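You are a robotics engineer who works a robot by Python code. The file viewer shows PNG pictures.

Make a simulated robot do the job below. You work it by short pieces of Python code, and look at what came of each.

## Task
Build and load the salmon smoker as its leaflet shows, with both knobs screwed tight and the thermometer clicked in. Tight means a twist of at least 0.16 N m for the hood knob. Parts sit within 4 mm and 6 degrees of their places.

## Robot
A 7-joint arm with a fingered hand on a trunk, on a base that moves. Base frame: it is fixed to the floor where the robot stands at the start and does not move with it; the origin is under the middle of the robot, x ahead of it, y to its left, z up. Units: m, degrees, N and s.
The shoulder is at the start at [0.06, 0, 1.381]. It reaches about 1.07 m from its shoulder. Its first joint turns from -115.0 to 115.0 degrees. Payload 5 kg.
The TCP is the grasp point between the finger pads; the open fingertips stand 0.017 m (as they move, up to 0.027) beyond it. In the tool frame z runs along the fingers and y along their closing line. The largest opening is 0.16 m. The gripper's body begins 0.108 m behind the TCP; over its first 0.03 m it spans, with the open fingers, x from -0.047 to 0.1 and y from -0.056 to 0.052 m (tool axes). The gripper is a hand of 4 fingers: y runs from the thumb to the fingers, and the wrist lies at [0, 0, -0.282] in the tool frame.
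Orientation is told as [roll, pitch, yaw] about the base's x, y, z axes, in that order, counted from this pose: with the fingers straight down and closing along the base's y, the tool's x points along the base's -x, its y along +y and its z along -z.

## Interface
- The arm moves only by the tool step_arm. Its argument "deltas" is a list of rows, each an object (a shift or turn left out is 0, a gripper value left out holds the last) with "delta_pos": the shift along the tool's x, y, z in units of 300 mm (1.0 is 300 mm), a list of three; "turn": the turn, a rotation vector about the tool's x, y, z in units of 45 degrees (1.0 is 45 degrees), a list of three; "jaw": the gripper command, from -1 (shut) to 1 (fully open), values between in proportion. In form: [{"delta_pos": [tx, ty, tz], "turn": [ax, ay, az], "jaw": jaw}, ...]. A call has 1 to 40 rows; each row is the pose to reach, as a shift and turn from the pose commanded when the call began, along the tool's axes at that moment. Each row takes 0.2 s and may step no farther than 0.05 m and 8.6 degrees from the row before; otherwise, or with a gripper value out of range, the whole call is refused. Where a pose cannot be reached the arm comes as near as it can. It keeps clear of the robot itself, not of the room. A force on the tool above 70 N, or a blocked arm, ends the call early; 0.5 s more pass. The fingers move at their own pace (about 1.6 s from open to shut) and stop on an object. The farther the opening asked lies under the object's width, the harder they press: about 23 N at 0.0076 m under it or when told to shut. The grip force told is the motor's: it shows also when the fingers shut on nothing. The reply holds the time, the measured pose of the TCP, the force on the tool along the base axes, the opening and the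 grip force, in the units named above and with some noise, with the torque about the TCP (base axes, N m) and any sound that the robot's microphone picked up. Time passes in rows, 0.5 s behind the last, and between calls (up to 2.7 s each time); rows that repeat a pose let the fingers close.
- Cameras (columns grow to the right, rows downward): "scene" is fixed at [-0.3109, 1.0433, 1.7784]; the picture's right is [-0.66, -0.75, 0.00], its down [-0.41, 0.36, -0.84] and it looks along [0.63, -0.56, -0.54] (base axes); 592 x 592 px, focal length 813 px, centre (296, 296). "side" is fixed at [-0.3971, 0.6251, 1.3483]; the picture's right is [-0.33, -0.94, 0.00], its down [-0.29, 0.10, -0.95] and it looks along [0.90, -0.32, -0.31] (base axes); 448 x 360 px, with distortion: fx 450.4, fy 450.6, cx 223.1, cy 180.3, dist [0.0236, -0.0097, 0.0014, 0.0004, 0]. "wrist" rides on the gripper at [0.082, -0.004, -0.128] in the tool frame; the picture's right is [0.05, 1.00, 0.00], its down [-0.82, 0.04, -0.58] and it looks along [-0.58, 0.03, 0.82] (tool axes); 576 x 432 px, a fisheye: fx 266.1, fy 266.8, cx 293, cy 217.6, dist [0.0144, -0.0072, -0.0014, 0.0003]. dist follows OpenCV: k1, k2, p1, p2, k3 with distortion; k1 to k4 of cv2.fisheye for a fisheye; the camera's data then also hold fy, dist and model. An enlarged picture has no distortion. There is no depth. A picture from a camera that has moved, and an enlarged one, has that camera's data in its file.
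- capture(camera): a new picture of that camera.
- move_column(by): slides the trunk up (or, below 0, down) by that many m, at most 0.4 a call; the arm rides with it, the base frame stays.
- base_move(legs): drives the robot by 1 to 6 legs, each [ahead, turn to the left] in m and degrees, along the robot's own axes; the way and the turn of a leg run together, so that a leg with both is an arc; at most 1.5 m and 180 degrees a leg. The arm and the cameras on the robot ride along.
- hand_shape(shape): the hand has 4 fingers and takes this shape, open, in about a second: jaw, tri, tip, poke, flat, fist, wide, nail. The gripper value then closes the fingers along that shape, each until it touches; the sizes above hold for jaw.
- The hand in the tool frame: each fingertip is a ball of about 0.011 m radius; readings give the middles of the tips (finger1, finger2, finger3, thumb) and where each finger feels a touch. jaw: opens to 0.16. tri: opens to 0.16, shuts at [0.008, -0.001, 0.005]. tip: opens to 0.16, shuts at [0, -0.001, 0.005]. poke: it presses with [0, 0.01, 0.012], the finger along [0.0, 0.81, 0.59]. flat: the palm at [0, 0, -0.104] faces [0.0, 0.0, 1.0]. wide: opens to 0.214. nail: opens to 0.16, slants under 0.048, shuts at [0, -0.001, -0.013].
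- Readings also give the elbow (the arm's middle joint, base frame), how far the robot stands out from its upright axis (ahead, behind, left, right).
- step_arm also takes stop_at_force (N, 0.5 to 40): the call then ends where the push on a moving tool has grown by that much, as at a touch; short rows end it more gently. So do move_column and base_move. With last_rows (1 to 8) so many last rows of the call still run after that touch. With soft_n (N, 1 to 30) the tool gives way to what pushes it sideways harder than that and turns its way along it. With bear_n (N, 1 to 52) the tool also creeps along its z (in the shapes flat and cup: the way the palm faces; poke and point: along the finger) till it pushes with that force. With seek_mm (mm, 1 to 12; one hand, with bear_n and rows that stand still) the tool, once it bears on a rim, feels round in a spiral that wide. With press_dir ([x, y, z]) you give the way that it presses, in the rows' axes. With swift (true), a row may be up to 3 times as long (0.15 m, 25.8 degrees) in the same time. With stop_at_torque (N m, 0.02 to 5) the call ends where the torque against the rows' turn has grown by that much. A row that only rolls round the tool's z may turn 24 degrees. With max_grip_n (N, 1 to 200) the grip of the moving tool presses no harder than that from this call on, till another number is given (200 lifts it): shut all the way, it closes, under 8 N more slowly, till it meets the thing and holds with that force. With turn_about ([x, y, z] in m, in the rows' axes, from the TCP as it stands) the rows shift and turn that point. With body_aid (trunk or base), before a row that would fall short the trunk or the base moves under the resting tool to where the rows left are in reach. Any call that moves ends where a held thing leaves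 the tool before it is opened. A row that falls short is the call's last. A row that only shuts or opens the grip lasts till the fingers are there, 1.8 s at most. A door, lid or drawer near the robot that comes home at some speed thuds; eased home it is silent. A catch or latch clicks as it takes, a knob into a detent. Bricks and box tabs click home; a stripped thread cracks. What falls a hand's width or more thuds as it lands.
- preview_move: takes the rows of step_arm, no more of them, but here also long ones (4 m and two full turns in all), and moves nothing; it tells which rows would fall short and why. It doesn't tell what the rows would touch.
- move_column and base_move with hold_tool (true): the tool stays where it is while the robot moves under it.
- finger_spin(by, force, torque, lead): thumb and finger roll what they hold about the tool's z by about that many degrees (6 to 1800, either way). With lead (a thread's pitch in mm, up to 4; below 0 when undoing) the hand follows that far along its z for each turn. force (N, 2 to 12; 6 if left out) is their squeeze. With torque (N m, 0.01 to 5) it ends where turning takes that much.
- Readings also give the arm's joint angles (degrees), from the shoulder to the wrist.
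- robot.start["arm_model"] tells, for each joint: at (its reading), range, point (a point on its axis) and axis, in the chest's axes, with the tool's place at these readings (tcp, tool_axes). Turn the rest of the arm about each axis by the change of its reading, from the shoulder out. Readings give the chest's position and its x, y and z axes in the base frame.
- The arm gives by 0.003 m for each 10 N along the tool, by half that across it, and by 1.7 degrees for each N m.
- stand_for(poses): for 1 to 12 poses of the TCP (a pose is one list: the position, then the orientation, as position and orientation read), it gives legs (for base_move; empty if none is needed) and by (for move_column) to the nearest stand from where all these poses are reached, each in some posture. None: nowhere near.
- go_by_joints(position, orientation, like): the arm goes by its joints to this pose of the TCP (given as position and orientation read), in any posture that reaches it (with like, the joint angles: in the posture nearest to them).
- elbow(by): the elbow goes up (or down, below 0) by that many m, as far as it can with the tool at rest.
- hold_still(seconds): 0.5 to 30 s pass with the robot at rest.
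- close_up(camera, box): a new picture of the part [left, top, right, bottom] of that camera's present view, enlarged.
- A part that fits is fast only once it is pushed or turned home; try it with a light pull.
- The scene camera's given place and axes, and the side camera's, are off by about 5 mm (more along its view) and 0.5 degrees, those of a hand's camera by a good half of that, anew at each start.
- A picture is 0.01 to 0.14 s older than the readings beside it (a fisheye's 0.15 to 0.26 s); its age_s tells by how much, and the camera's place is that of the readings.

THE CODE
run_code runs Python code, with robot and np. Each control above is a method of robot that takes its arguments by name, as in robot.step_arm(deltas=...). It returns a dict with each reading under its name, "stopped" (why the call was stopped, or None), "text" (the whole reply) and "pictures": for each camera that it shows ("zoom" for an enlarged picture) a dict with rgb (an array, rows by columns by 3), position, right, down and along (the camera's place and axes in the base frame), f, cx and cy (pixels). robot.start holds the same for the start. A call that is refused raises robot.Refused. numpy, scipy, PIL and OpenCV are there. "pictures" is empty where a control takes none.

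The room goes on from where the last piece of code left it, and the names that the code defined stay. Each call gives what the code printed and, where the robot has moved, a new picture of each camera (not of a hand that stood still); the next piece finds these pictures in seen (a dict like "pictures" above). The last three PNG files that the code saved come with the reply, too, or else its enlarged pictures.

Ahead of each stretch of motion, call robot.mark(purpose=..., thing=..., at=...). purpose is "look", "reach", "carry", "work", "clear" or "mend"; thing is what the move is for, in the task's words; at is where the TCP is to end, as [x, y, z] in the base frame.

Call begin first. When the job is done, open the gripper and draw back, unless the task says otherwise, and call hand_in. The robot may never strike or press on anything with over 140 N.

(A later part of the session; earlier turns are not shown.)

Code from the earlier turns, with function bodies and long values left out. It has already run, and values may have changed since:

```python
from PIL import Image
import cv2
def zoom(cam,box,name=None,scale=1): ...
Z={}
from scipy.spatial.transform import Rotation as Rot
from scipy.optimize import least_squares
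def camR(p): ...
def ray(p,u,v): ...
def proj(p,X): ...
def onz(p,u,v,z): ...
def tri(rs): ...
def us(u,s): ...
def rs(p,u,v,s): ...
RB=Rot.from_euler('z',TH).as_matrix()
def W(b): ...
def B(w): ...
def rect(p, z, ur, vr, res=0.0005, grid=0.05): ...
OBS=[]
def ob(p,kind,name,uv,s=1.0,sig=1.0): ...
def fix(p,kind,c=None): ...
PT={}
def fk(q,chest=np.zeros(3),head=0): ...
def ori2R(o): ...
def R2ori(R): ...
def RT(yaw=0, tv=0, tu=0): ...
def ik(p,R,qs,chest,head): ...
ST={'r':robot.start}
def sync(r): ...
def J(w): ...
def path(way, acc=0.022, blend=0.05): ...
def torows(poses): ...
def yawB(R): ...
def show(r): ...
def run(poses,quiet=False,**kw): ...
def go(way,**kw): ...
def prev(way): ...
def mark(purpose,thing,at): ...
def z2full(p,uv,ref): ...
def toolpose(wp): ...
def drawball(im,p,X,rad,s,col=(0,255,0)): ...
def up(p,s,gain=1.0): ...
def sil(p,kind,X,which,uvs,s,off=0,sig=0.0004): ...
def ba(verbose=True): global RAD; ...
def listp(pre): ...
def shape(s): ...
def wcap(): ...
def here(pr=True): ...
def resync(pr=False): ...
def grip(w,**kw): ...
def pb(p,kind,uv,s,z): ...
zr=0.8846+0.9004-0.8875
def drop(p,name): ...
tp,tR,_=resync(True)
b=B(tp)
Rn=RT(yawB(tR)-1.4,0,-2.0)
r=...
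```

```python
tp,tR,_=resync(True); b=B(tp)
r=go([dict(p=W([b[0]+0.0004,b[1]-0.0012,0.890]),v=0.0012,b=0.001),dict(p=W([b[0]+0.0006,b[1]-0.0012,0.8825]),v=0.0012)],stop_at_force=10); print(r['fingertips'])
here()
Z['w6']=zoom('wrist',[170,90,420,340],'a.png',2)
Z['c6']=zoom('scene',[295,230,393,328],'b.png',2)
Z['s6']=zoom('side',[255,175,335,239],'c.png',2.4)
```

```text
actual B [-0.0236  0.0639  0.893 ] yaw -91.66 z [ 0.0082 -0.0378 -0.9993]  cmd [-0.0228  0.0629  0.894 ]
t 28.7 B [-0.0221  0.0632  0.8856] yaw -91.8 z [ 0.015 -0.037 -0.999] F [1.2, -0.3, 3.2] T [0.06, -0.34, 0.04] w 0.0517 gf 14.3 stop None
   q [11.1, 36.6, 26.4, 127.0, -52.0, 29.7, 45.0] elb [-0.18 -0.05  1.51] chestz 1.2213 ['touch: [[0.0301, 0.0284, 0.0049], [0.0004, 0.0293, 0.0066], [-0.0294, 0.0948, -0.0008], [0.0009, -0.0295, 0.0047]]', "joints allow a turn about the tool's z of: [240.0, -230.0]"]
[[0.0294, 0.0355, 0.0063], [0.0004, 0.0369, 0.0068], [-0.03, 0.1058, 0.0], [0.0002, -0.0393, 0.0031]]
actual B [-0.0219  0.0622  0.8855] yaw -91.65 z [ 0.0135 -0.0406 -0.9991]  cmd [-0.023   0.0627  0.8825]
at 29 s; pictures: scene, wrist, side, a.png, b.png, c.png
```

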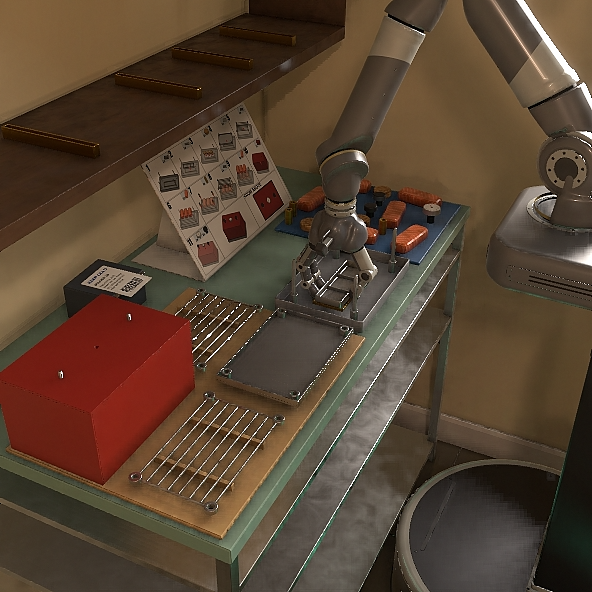

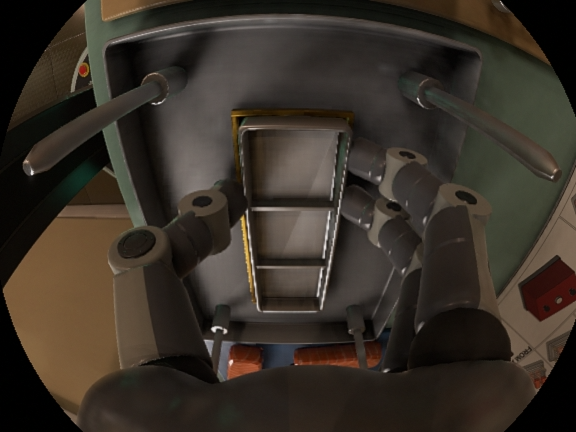

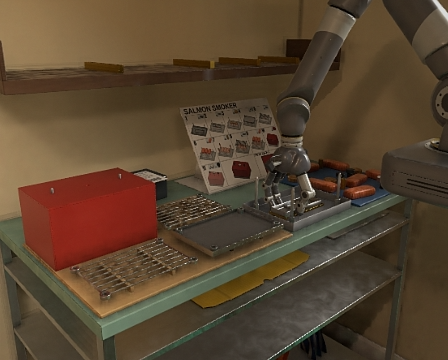

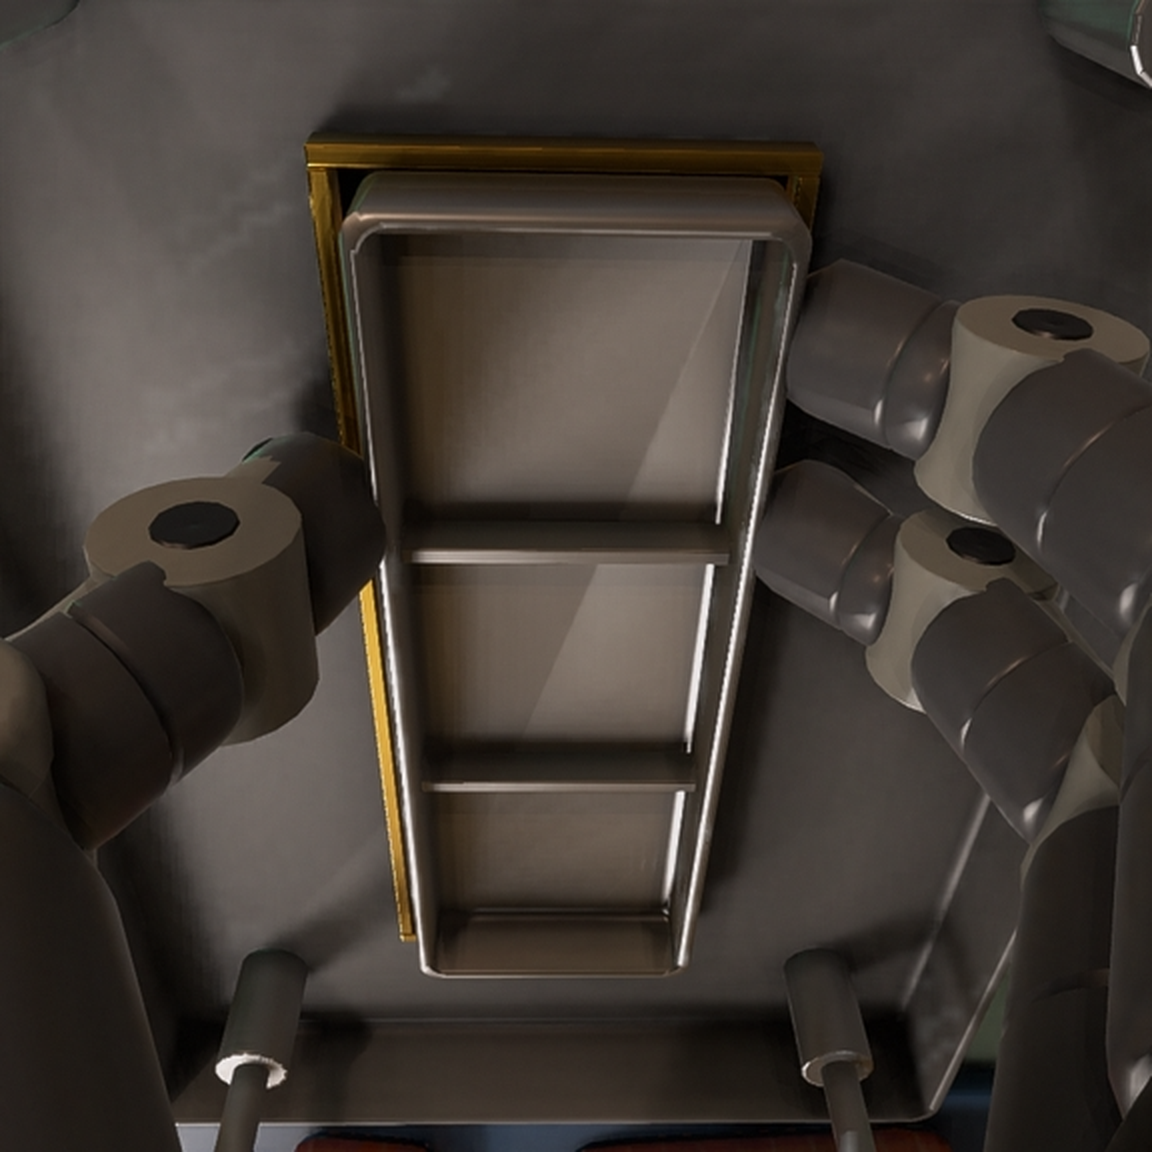

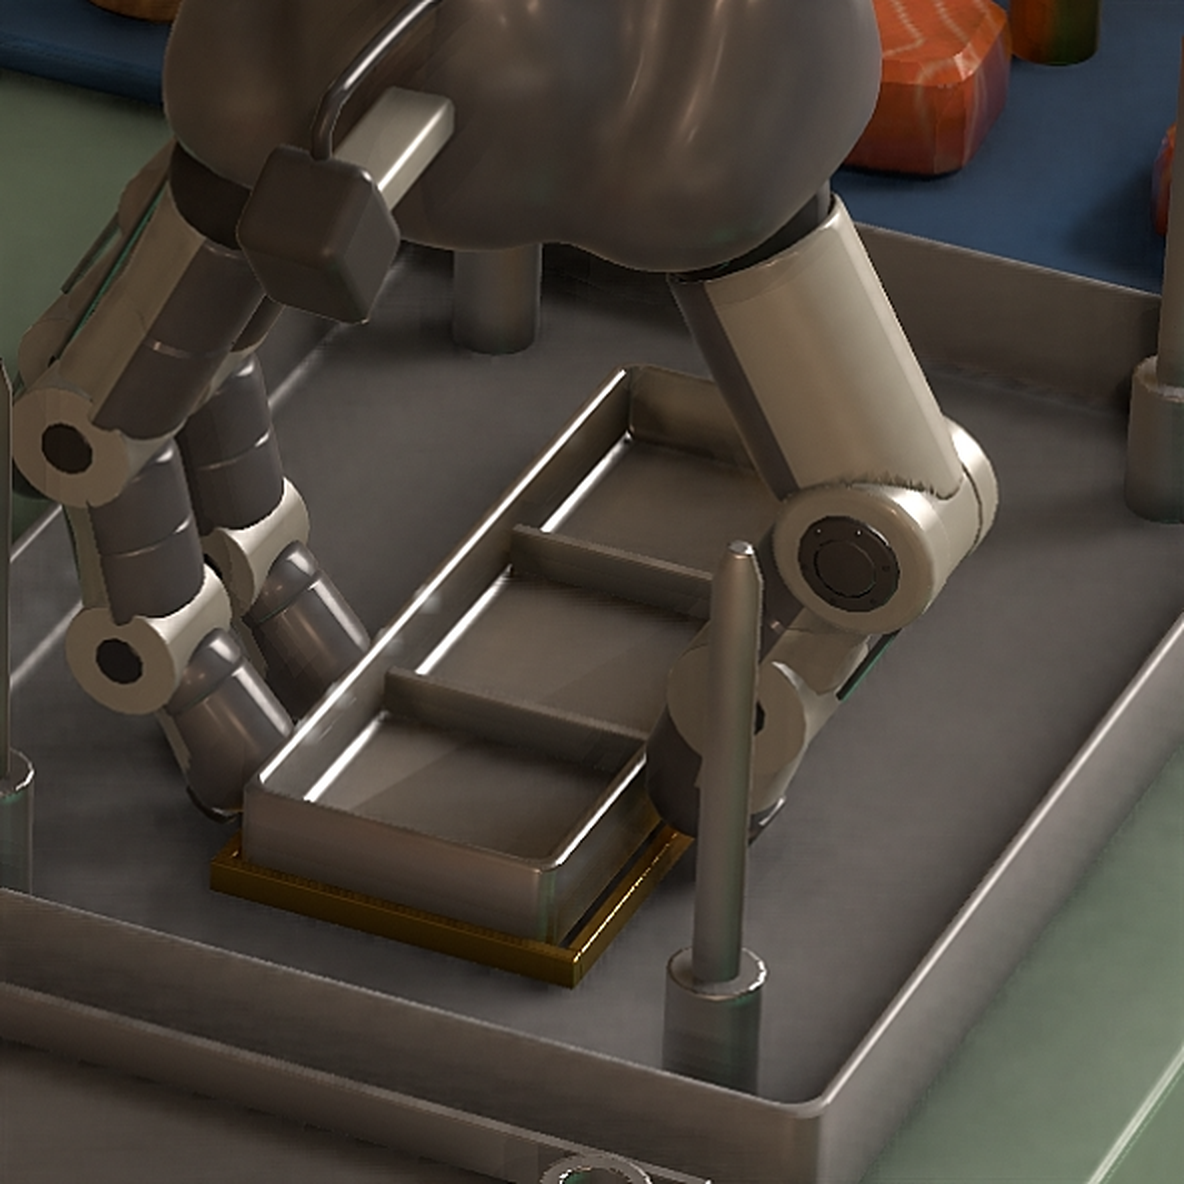

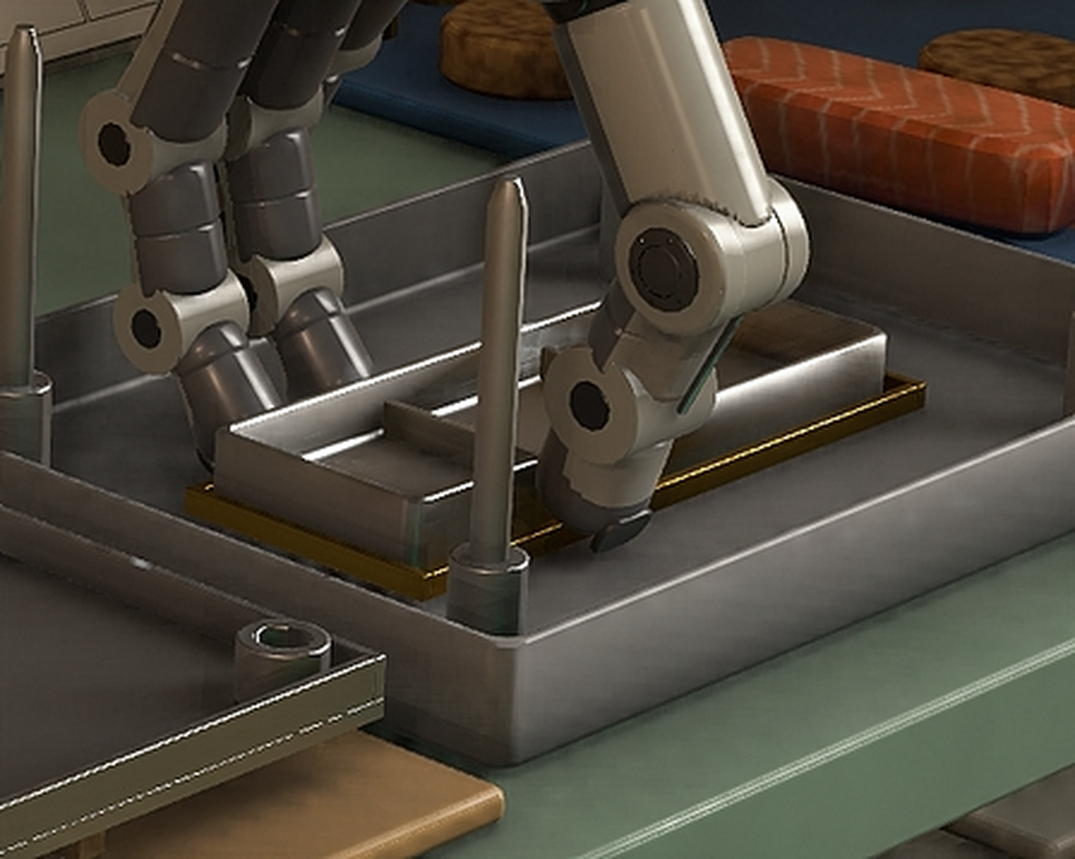

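```python
tp,tR,_=resync(); b=B(tp)
ST['p']=ST['p']+[0,0,-0.003]
mark('clear','chip tray',W([0.0,-0.02,1.0]))
r=grip(0.072); print(r['fingertips'])
r=go([dict(p=W([b[0],b[1],0.93]),v=0.025,b=0.02),dict(p=W([b[0]+0.005,b[1]-0.01,1.0]),R=RT(-90),b=0.03),dict(p=W([0.0,-0.02,1.01]))]); print(r['fingertips'])
here()
Z['w7']=zoom('wrist',[170,0,420,250],'a.png',2)
Z['c7']=zoom('scene',[295,230,393,328],'b.png',2)
```

```text
t 30.8 B [-0.022   0.0631  0.8857] yaw -91.6 z [ 0.02  -0.041 -0.999] F [0.2, -0.3, 0.2] T [0.01, 0.02, 0.02] w 0.071 gf 0.1 stop None
   q [10.8, 36.4, 26.1, 127.2, -52.2, 29.4, 45.4] elb [-0.18 -0.05  1.51] chestz 1.2213 ['mean force: [0.38, 0.13, 0.19]', "joints allow a turn about the tool's z of: [240.0, -230.0]"]
[[0.0299, 0.0466, 0.006], [-0.0002, 0.0456, 0.0074], [-0.0291, 0.1215, -0.0132], [-0.0006, -0.0478, 0.0039]]
t 32.7 B [ 0.0012 -0.0199  1.0091] yaw -90.3 z [-0.01   0.011 -1.   ] F [0.3, 0.1, 0.3] T [-0.02, 0.03, 0.0] w 0.0711 gf 0.1 stop None
   q [37.8, 24.1, 42.4, 123.2, -36.2, 48.2, 6.5] elb [-0.27 -0.1   1.56] chestz 1.2216 ["joints allow a turn about the tool's z of: [300.0, -200.0]"]
[[0.0299, 0.0466, 0.006], [-0.0002, 0.0456, 0.0074], [-0.0301, 0.1242, -0.015], [-0.0006, -0.0478, 0.0039]]
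actual B [ 0.0008 -0.021   1.0097] yaw -90.16 z [-0.0088  0.0074 -0.9999]  cmd [ 0.   -0.02  1.01]
at 33 s; pictures: scene, wrist, side, a.png, b.png
```

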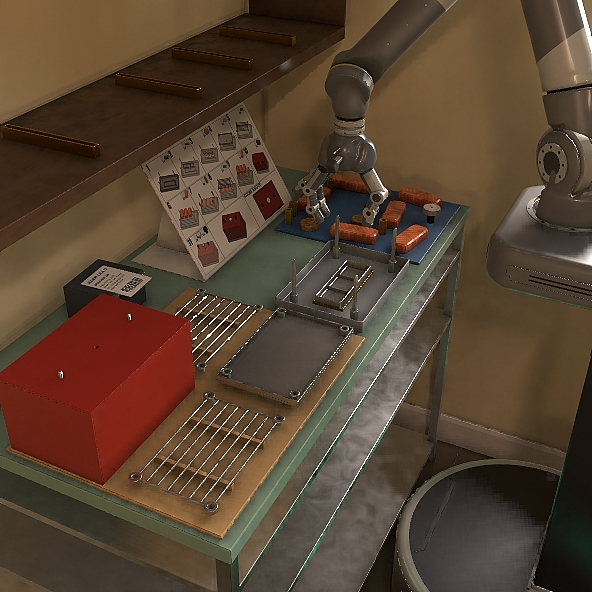

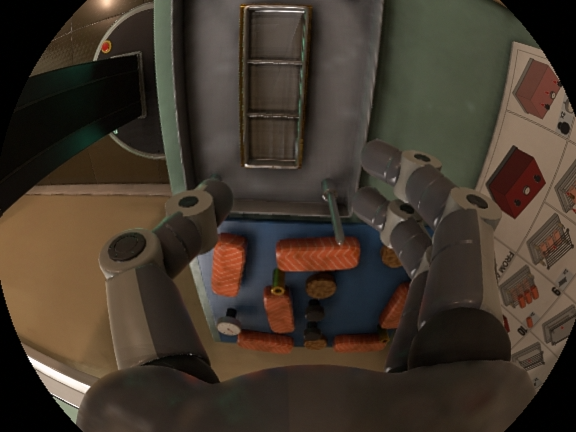

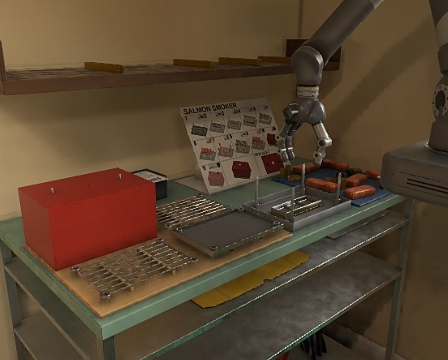

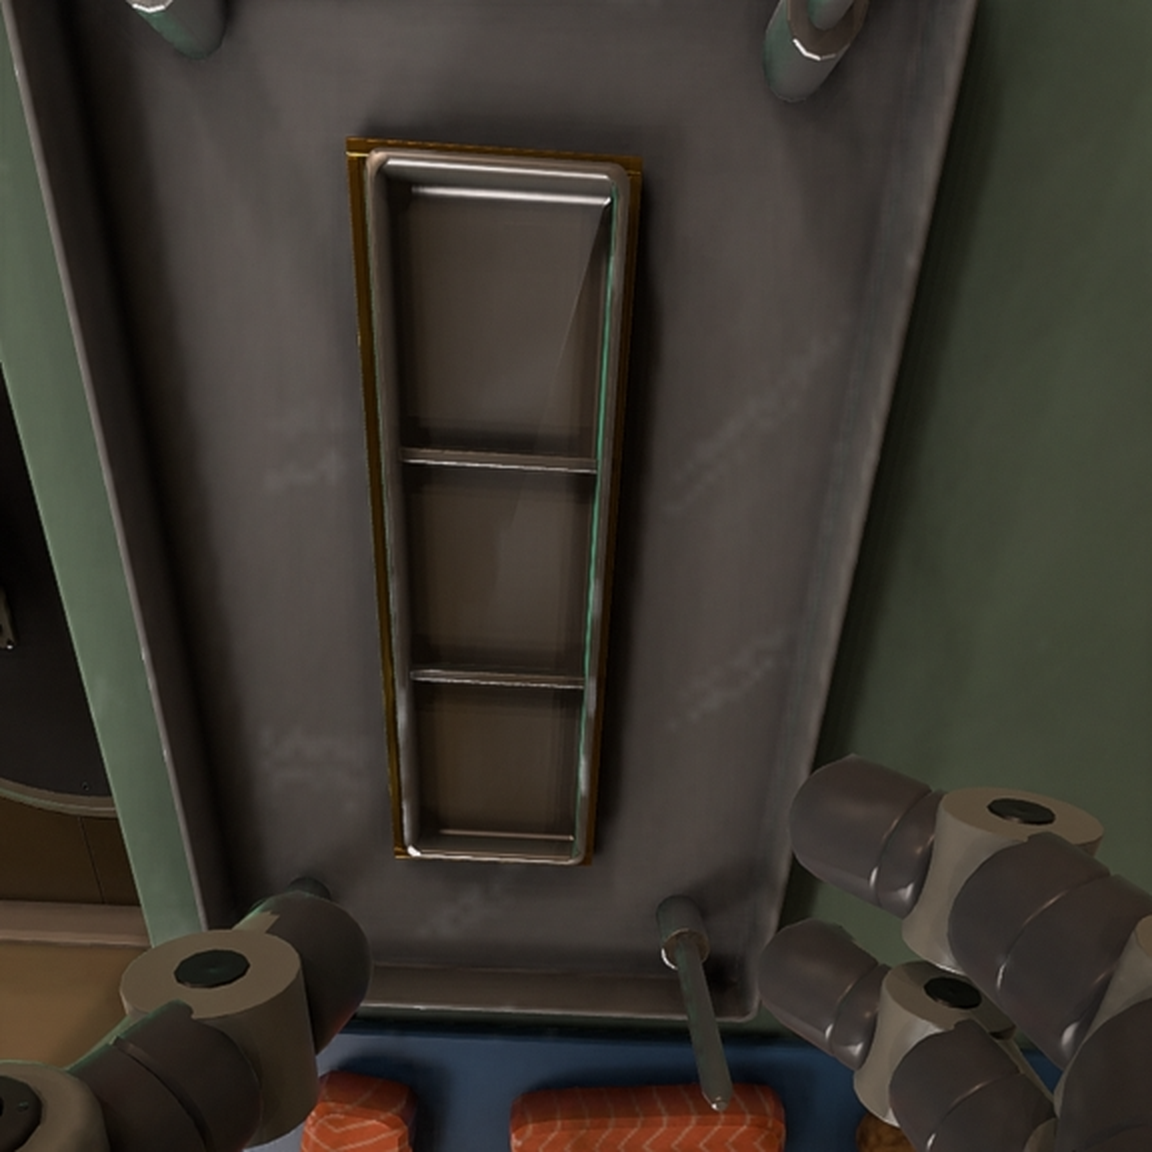

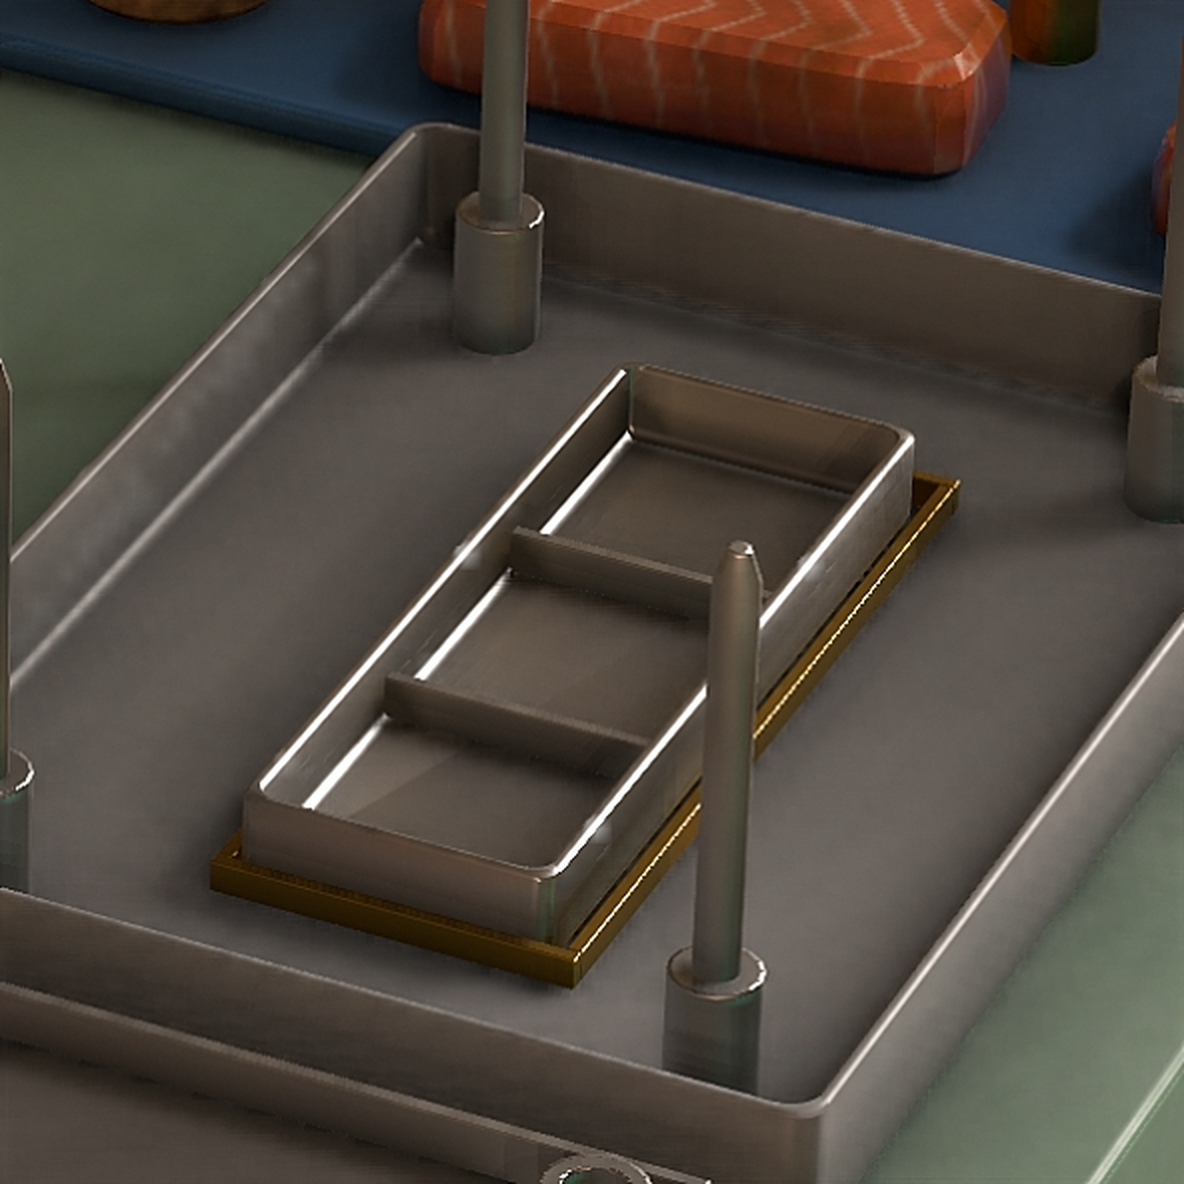

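```python
a=rect(fix(Z['w2b'],'wrist'),0.891,(-0.04,0.13),(-0.22,-0.13),0.0002,0.01)
b=rect(fix(Z['m1'],'scene'),0.891,(-0.04,0.13),(-0.22,-0.13),0.0002,0.01)
c=rect(fix(Z['w1b'],'wrist'),0.891,(-0.04,0.13),(-0.22,-0.13),0.0002,0.01)
Image.fromarray(np.clip(np.hstack([a,b,c])*1.5,0,255).astype(np.uint8)).save('a.png')
Z['w7m']=zoom('wrist',[200,200,420,380])
Image.fromarray(np.clip(rect(fix(Z['w7m'],'wrist'),0.891,(-0.15,0.26),(-0.48,-0.12),0.0004)*1.5,0,255).astype(np.uint8)).save('b.png')
```

```text
at 33 s; pictures: a.png, b.png
```

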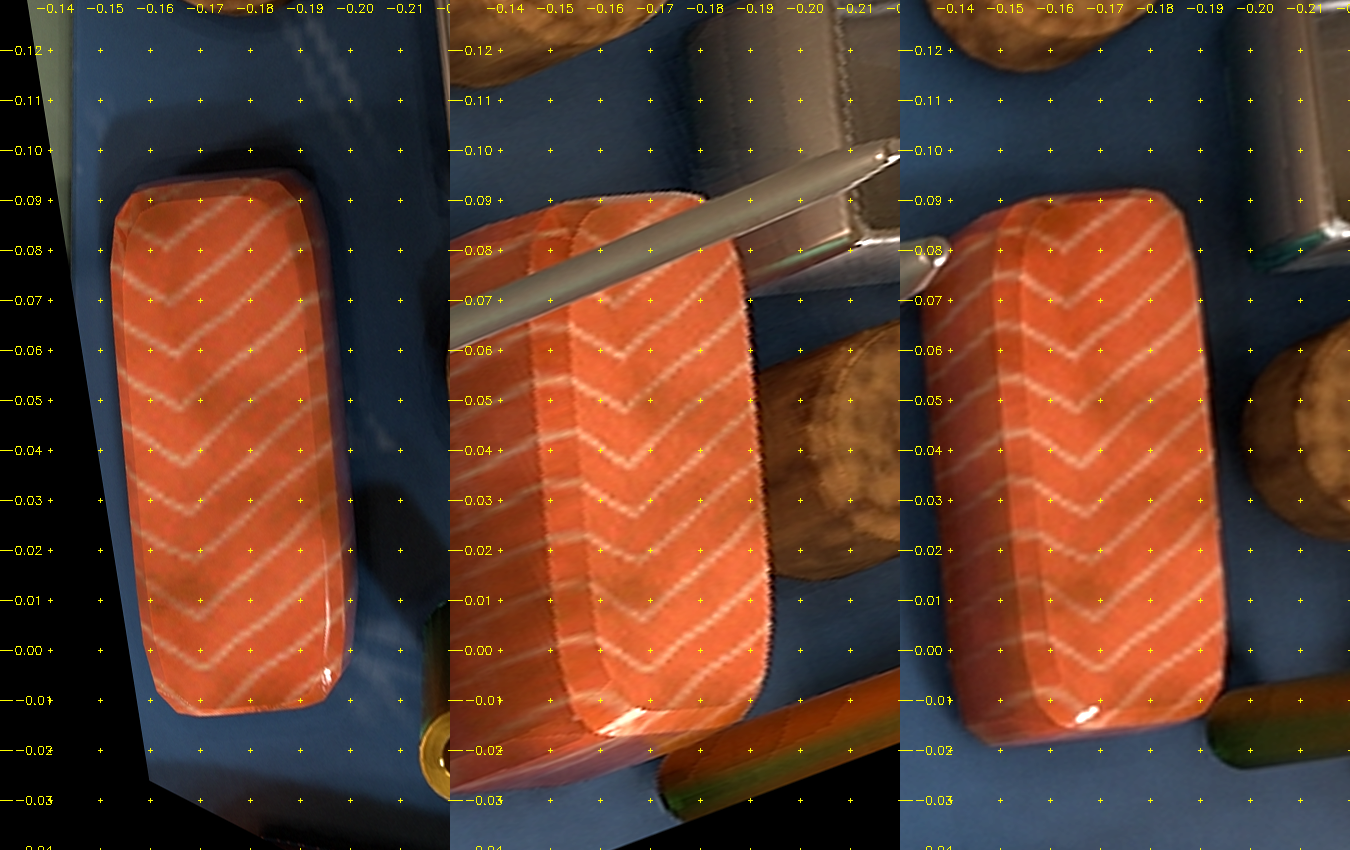

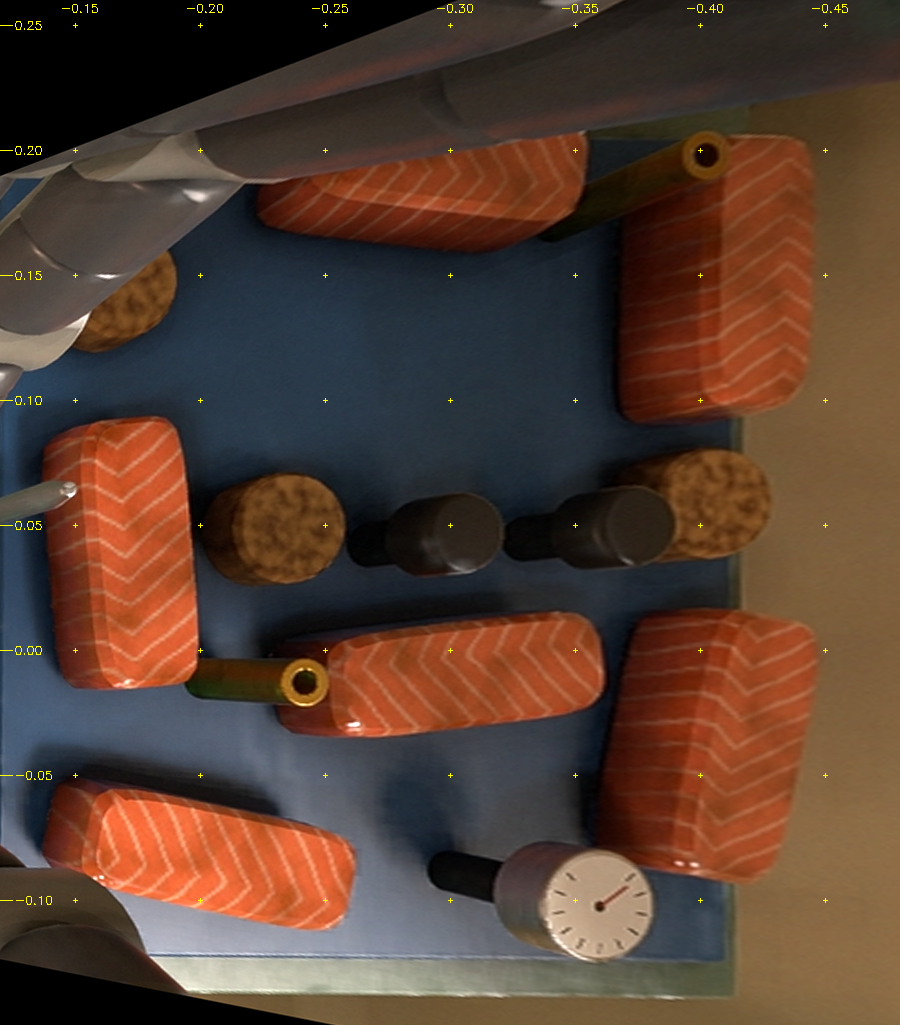

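```python
from scipy import ndimage as ndi
ZM=0.8672
def fmodel(d):
    L,Wd,Hh,ins,e1=d
    q=np.array([[L,e1],[L-0.004,Wd-0.0035],[L-0.018,Wd-0.0005],[0,Wd]])
    pl=np.vstack([q*[a,b] for a in(1,-1) for b in(1,-1)])
    out=[]
    for z,i in [(0,0.0015),(0.0025,0),(Hh-0.004,0.0003),(Hh,ins)]:
        out.append(np.c_[pl*[(L-i)/L,(Wd-i)/Wd],np.full(len(pl),z)])
    return np.vstack(out)
def omask(p):
    im=cv2.GaussianBlur(p['rgb'].astype(np.float32),(0,0),0.8); R,G,Bc=im[...,0],im[...,1],im[...,2]
    m=(R>1.5*G)&(R>28)&((R-G)>2.6*(G-Bc))
    m=ndi.binary_fill_holes(ndi.binary_closing(m,iterations=3))
    return m
def sdf(m): return np.where(m,-ndi.distance_transform_edt(m)+0.5,ndi.distance_transform_edt(~m)-0.5)
def outline(q,n=60):
    h=cv2.convexHull(q.astype(np.float32),returnPoints=False)[:,0]; h=q[h]; c=h.mean(0)*0+ (q.min(0)+q.max(0))/2
    h=np.roll(h,-np.argmin(h[:,0]),0); h=np.vstack([h,h[:1]]); s=np.r_[0,np.cumsum(np.linalg.norm(np.diff(h,axis=0),axis=1))]
    t=np.arange(n)/n*s[-1]; return np.c_[np.interp(t,s,h[:,0]),np.interp(t,s,h[:,1])]
def fpts(pose,d,z0=ZM):
    M=fmodel(d)@Rot.from_euler('z',pose[2],degrees=True).as_matrix().T+[pose[0],pose[1],z0]; return W(M)
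def fres(pose,d,views,z0=ZM):
    X=fpts(pose,d,z0); out=[]
    for p,sd in views:
        q=outline(proj(p,X)); dep=(X.mean(0)-p['position'])@p['along']
        ok=(q[:,0]>2)&(q[:,1]>2)&(q[:,0]<sd.shape[1]-3)&(q[:,1]<sd.shape[0]-3)
        e=ndi.map_coordinates(sd,[q[:,1],q[:,0]],order=1,mode='nearest')*dep/p['f']*1000
        out.append(np.where(ok,e,0))
    return np.concatenate(out)
def mkview(p,kind): return (fix(p,kind),sdf(omask(p)))
V0=[mkview(Z[k],kd) for k,kd in [('m1','scene'),('m2','scene'),('w1b','wrist'),('w2b','wrist'),('w7m','wrist'),('w3a','wrist'),('s2','side')]]
Vb=[mkview(Z[k],kd) for k,kd in [('w7m','wrist'),('c4','scene'),('w4','wrist')]]
FIL={'A':[0.040,-0.175,-3.8],'B':[-0.081,-0.208,-102],'C':[-0.009,-0.307,-85],'D':[-0.037,-0.423,9],'E':[0.149,-0.425,-2],'F':[0.199,-0.295,-95]}
FD=np.array([0.054,0.021,0.024,0.0025,0.0125])
def allres(x): return np.concatenate([fres(x[5+3*i:8+3*i]*[.001,.001,1],x[:5]*.001,Vb if k=='F' else V0) for i,k in enumerate(FIL)])
x=np.concatenate([FD*1000]+[np.array(v)*[1000,1000,1] for v in FIL.values()])
for fs in (2,0.7):
    x=least_squares(allres,x,loss='cauchy',f_scale=fs,diff_step=None,x_scale=1,max_nfev=30,jac='2-point',**{}).x if False else least_squares(allres,x,jac=lambda y:np.stack([(allres(y+0.1*e)-allres(y-0.1*e))/0.2 for e in np.eye(len(y))],1),loss='cauchy',f_scale=fs,max_nfev=12).x
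FD=x[:5]*.001; print(FD)
for i,k in enumerate(FIL): FIL[k]=x[5+3*i:8+3*i]*[.001,.001,1]; print(k,FIL[k])
ims=[]
for p,sd in (V0[0],V0[1],V0[4],Vb[2]):
    im=up(p,1,1.5)[:576,:576].copy()
    for k in FIL:
        for q in outline(proj(p,fpts(FIL[k],FD))): cv2.circle(im,(int(q[0]+.5),int(q[1]+.5)),1,(0,255,0),-1)
    ims.append(im)
Image.fromarray(np.vstack([np.hstack(ims[:2]),np.hstack(ims[2:])])).save('a.png')
```

```text
[0.0542 0.0215 0.0227 0.0029 0.0108]
A [ 0.0395 -0.1751  5.3525]
B [  -0.0837   -0.2076 -102.7844]
C [ -0.0102  -0.3069 -82.1308]
D [-0.038  -0.4159 -3.2855]
E [ 0.1517 -0.4328 -7.3828]
F [  0.1998  -0.3006 -96.2551]
at 33 s; pictures: a.png
```

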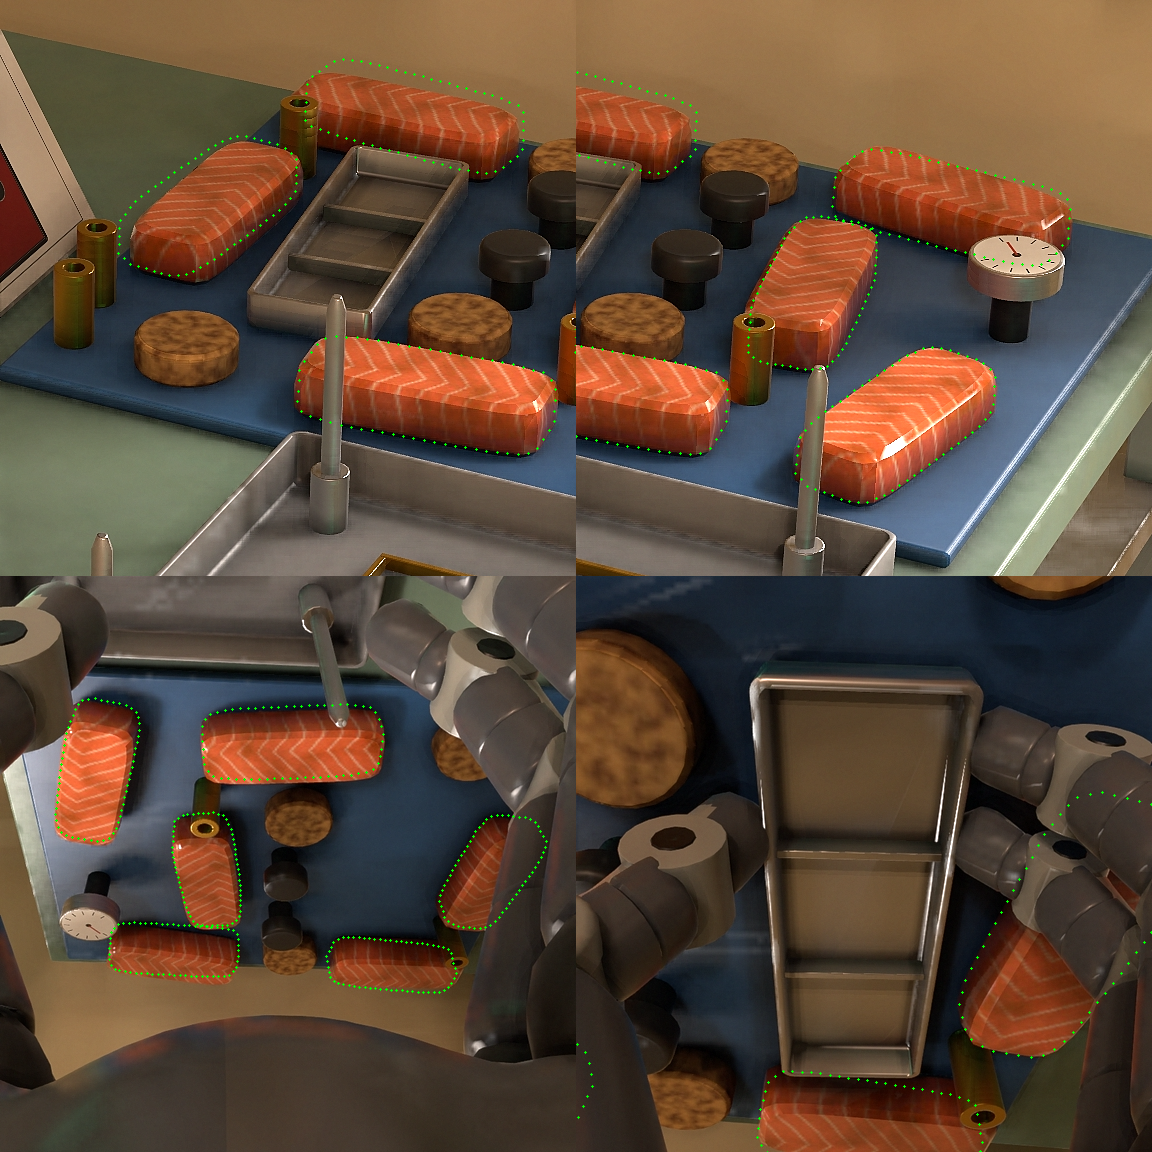

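```python
def omask(p):
    im=cv2.GaussianBlur(p['rgb'].astype(np.float32),(0,0),0.8); R,G,Bc=im[...,0],im[...,1],im[...,2]
    m=(R>1.45*G)&(R>24)&((R-G)>1.9*(G-Bc))
    m=ndi.binary_opening(m,iterations=1)
    m=ndi.binary_fill_holes(ndi.binary_closing(np.pad(m,6,mode='edge'),iterations=3))[6:-6,6:-6]
    return m
def numjac(f,h=0.1): return lambda y:np.stack([(f(y+h*e)-f(y-h*e))/(2*h) for e in np.eye(len(y))],1)
V0=[mkview(Z[k],kd) for k,kd in [('m1','scene'),('m2','scene'),('w1b','wrist'),('w2b','wrist'),('w3a','wrist'),('w2a','wrist'),('s2','side')]]
Z['m3']=zoom('scene',[280,160,378,258])
Vb=[mkview(Z[k],kd) for k,kd in [('w7m','wrist'),('c4','scene'),('w4','wrist'),('m3','scene')]]
FIL={'A':[0.040,-0.175,4],'B':[-0.081,-0.208,-102],'C':[-0.009,-0.307,-85],'D':[-0.037,-0.421,-9],'E':[0.151,-0.424,-2],'F':[0.199,-0.297,-95]}
FD=np.array([0.054,0.021,0.024,0.0025,0.0125])
x=np.concatenate([FD*1000]+[np.array(v)*[1000,1000,1] for v in FIL.values()])
for fs in (1.5,0.6): x=least_squares(allres,x,jac=numjac(allres),loss='cauchy',f_scale=fs,max_nfev=12).x
FD=x[:5]*.001; print(FD)
for i,k in enumerate(FIL): FIL[k]=x[5+3*i:8+3*i]*[.001,.001,1]; print(k,FIL[k])
def showfit(views,poses,name,z0=ZM):
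    ims=[]
    for p,sd in views:
        im=np.zeros((576,576,3),np.uint8); a=up(p,1,1.5); a[np.abs(sd)<0.6]=(0,160,255); a=a[:576,:576]; im[:a.shape[0],:a.shape[1]]=a
        for ps in poses:
            for q in outline(proj(p,fpts(ps,FD,z0))): cv2.circle(im,(int(q[0]+.5),int(q[1]+.5)),1,(0,255,0),-1)
        ims.append(im)
    if len(ims)==4: im=np.vstack([np.hstack(ims[:2]),np.hstack(ims[2:])])
    else: im=np.hstack(ims)
    Image.fromarray(im).save(name)
showfit([Vb[3],V0[1],V0[2],V0[4]],FIL.values(),'a.png')
```

```text
[ 0.0539  0.0214  0.02   -0.0004  0.0135]
A [ 0.0396 -0.1748  5.4052]
B [  -0.0837   -0.2069 -102.4626]
C [ -0.0095  -0.3062 -83.0078]
D [ -0.0385  -0.4164 -10.8714]
E [ 0.1516 -0.4214 -2.7391]
F [  0.1992  -0.3007 -96.4706]
at 33 s; pictures: a.png
```

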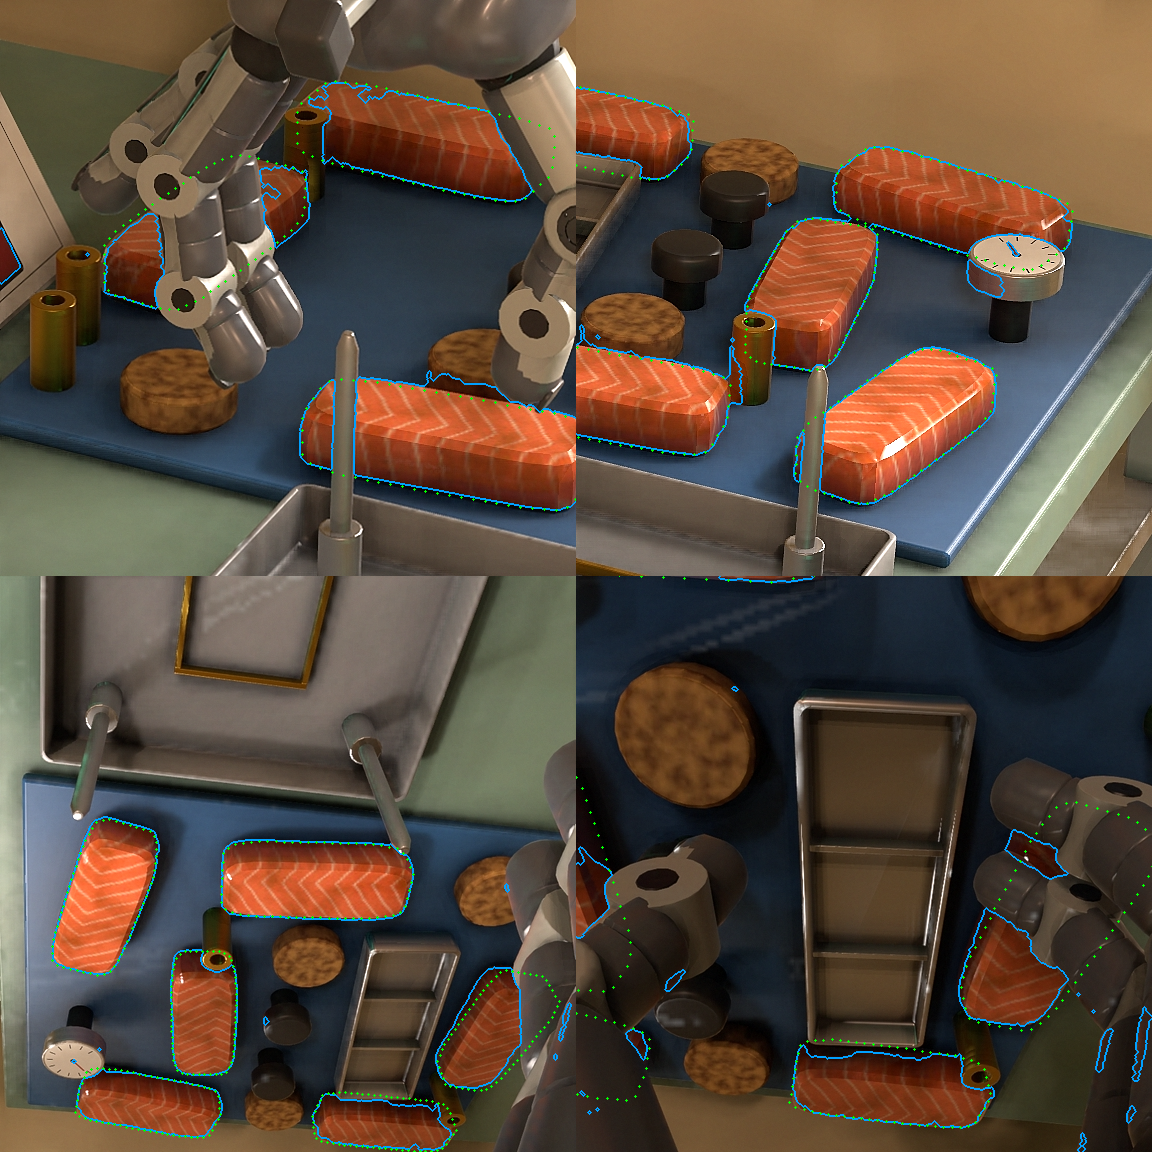

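```python
FD=np.array([0.054,0.0213,0.0225,0.0025,0.013])
BC=np.mean([B(PT[k]) for k in ('tipFL','tipFR','tipNL','tipNR')],0); BYAW=-0.5
def BB(du,dv,z):
    c,s=np.cos(np.radians(BYAW)),np.sin(np.radians(BYAW)); return np.array([BC[0]+c*du-s*dv,BC[1]+s*du+c*dv,z])
OBJ={}
def cyl(n,c,r,z0,z1): OBJ[n]=('c',np.array(c[:2],float),r,z0,z1)
def box(n,c,yaw,hx,hy,z0,z1,rr=0.0): OBJ[n]=('b',np.array(c[:2],float),yaw,hx,hy,z0,z1,rr)
for k in ('pk1','pk2','pk3'): cyl(k,B(PT[k]),0.0222,ZM,0.883)
for k in ('kn1','kn2'): cyl(k,B(PT[k]),0.0165,ZM,0.8954)
for k in ('sp1','sp2','sp3','sp4'): cyl(k,B(PT[k]),0.008,ZM,0.9027)
cyl('th',B(PT['th']),0.0205,ZM,0.9064)
for k,v in FIL.items(): box(k,v,v[2],0.054,0.0213,ZM,0.8905,0.004)
for k in ('tipFL','tipFR','tipNL','tipNR'): cyl(k,B(PT[k]),0.004,0.86,0.969)
for n,(du,dv,hx,hy) in {'wF':(0.094,0,.0012,.134),'wN':(-0.094,0,.0012,.134),'wL':(0,.133,.095,.0012),'wR':(0,-.133,.095,.0012)}.items(): box(n,BB(du,dv,0),BYAW,hx,hy,0.86,0.8875)
def odist(o,X):
    if o[0]=='c':
        a=np.linalg.norm(X[:,:2]-o[1],axis=1)-o[2]; b=np.maximum(X[:,2]-o[4],o[3]-X[:,2])
        return np.hypot(np.maximum(a,0),np.maximum(b,0))+np.minimum(np.maximum(a,b),0)
    c,s=np.cos(np.radians(o[2])),np.sin(np.radians(o[2])); d=X[:,:2]-o[1]; rr=o[7]
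    q=np.c_[np.abs(c*d[:,0]+s*d[:,1])-o[3],np.abs(-s*d[:,0]+c*d[:,1])-o[4],np.maximum(X[:,2]-o[6],o[5]-X[:,2])]+rr
    return np.linalg.norm(np.maximum(q,0),axis=1)+np.minimum(q.max(1),0)-rr
def chain(pts,rs_,x):
    out=[]
    for (a,ra),(b,rb) in zip(zip(pts[:-1],rs_[:-1]),zip(pts[1:],rs_[1:])):
        for t in np.linspace(0,1,5): out.append([x,a[0]+(b[0]-a[0])*t,a[1]+(b[1]-a[1])*t,ra+(rb-ra)*t])
    return out
def hand(w,shp='tip',droop=False):
    I=lambda v: np.interp(w,[0.0,0.052,0.066,0.16,0.214],v)
    y=w/2+0.0103; z=0.006 if w<=0.16 else 0.006-(w-0.16)*0.33
    f=[(y,z),(y+I([.021,.016,.014,-.0035,-.012]),z-0.024),(y+I([.04,.025,.02,-.019,-.04]),z-0.064),(0.037,-0.105)]
    y=w/2+0.0128
    t=[(-y,z-.0022),(-y-I([.015,.010,.008,-.005,-.012]),z-0.024),(-y-I([.045,.03,.025,-.012,-.035]),z-0.06),(-0.04,-0.105)]
    fr=[(0.124,-0.015),(0.112,-0.038),(0.082,-0.066),(0.037,-0.105)]; fd=[(0.098,0.004),(0.094,-0.021),(0.075,-0.056),(0.037,-0.105)]
    S=chain(t,[.0128,.014,.017,.015],0)+chain(f,[.0103,.012,.013,.012],0); n=len(S)
    for x in(0.03,-0.03):
        if shp=='tip':
            S+=chain(fr,[.0103,.012,.013,.012],x)
            if droop: S+=chain(fd,[.0103,.012,.013,.012],x)
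        else: S+=chain(f,[.0103,.012,.013,.012],x)
    S+=[[0.085,-0.004,-0.13,0.018],[0,0,-0.15,0.06],[0,0,-0.282,0.048],[0,0,-0.23,0.04]]
    return np.array(S)
def clear(b,R,w,shp='tip',skip=(),droop=False):
    S=hand(w,shp,droop); X=np.array(b)+S[:,:3]@(RB.T@R).T
    d={n:(odist(o,X)-S[:,3]).min() for n,o in OBJ.items() if n not in skip}
    m=(X[:,1]>-0.295)&(X[:,1]<0.15)&(X[:,2]<1.13)
    if m.any(): d['leaflet']=((-(X[m,0]-0.248)*0.87+(X[m,2]-0.862)*0.49)-S[m,3]).min()
    d['shelf']=(odist(('b',np.array([0.355,0.13]),0,0.15,0.62,1.228,1.258,0),X)-S[:,3]).min()
    d['wall']=(X[:,1]+0.54-S[:,3]).min()
    k=min(d,key=d.get); return d[k],k
def scan(b,w,skip,yaws=range(-200,101,10),tv=0,**kw):
    print(skip,' '.join('%d:%.0f%s'%(y,c[0]*1000,c[1]) for y in yaws for c in [clear(b,RT(y,tv),w,skip=skip,**kw)] if c[0]>-0.003))
for k in ('pk1','pk2','pk3'):
    for dr in (False,True): scan([*B(PT[k])[:2],0.885],0.054,(k,),droop=dr)
```

```text
('pk1',) -200:11kn1 -190:12F -180:-1F -170:-1F -160:-1F -150:-1F -140:-1F -40:4leaflet -30:16leaflet -20:31leaflet -10:34shelf 0:31F 10:20wF 20:5wF 30:4wF 40:3tipFR 50:3wF 60:2sp2
('pk1',) -200:9pk2 -190:7F -40:4leaflet -30:16leaflet -20:30leaflet -10:34shelf 0:31F 10:20wF 20:5wF 40:-2wR 50:3wF
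('pk2',) -130:0A -120:-1sp4 -90:-2C -40:-0kn1 40:-3A 50:-1B 60:-1sp4 90:-1B
('pk2',) -130:0A -120:-1sp4 -90:-2C 40:-3A 90:-1B
('pk3',) -50:1sp3 -40:5F -30:12kn2 -20:4kn2 40:-1kn2
('pk3',) -50:1sp3 -40:5F -30:12kn2 -20:2kn1
at 33 s; pictures: none, as the robot has not moved
```

```python
for tv in (0,-4):
    scan([*B(PT['pk2'])[:2],0.8855],0.050,('pk2',),yaws=range(-140,-20,5),tv=tv,droop=True)
CT=BB(0.001,0.0,0)
for dv in (0.0535,0,-0.0535):
    for dr in (False,True): scan(BB(0,dv,0.897),0.054,(),yaws=range(-130,31,10),droop=dr)
Z['pkm']=zoom('wrist',[200,0,360,180])
Image.fromarray(np.clip(rect(fix(Z['pkm'],'wrist'),0.8805,(-0.07,0.03),(-0.08,0.13),0.0002,0.01)*1.5,0,255).astype(np.uint8)).save('a.png')
```

```text
('pk2',) -140:-3A -135:-1A -130:2A -125:3sp4 -120:-0sp4 -115:-3sp4 -95:-2sp4 -90:-1C -50:-3pk1
('pk2',) -140:-2A -135:0A -130:3A -125:0F -120:-2F -100:-2sp4 -95:-1F -90:-3F -55:-2C -50:-3pk1
() -120:-2tipNL -110:8tipNL -100:19tipFL -90:6tipFL -60:2tipFL -50:6tipFL -20:-1tipFL -10:11tipFL 0:22tipNL 10:10tipNL 20:-2tipNL
() -120:-3wF -110:-1wF -10:2wL 0:8wL 10:1wL
() -120:14tipFR -110:17wF -100:23wF -90:27wF -80:22wF -70:16wF -60:12tipFL -40:-1tipFL -30:10tipFL -10:2tipFL 0:15wL 10:0tipNL 30:12tipNL
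() -120:-3wF -110:-1wF -70:-1wF -40:-1wF -30:9wF -10:2tipFL 0:15wL 10:0tipNL 30:8wN
() -130:6tipFR -120:-0tipFR -90:7tipFR -80:19tipNR -70:7tipNR -60:-3tipNR -40:1tipNR -30:12tipNR -20:23wF -10:25wR 0:24wR 10:25wR 20:22wN 30:11tipFR
() -70:-1wF -40:-1wF -30:9wF -20:22wF -10:25wR 0:24wR 10:25wR 20:21wN 30:8wN
at 33 s; pictures: a.png
```

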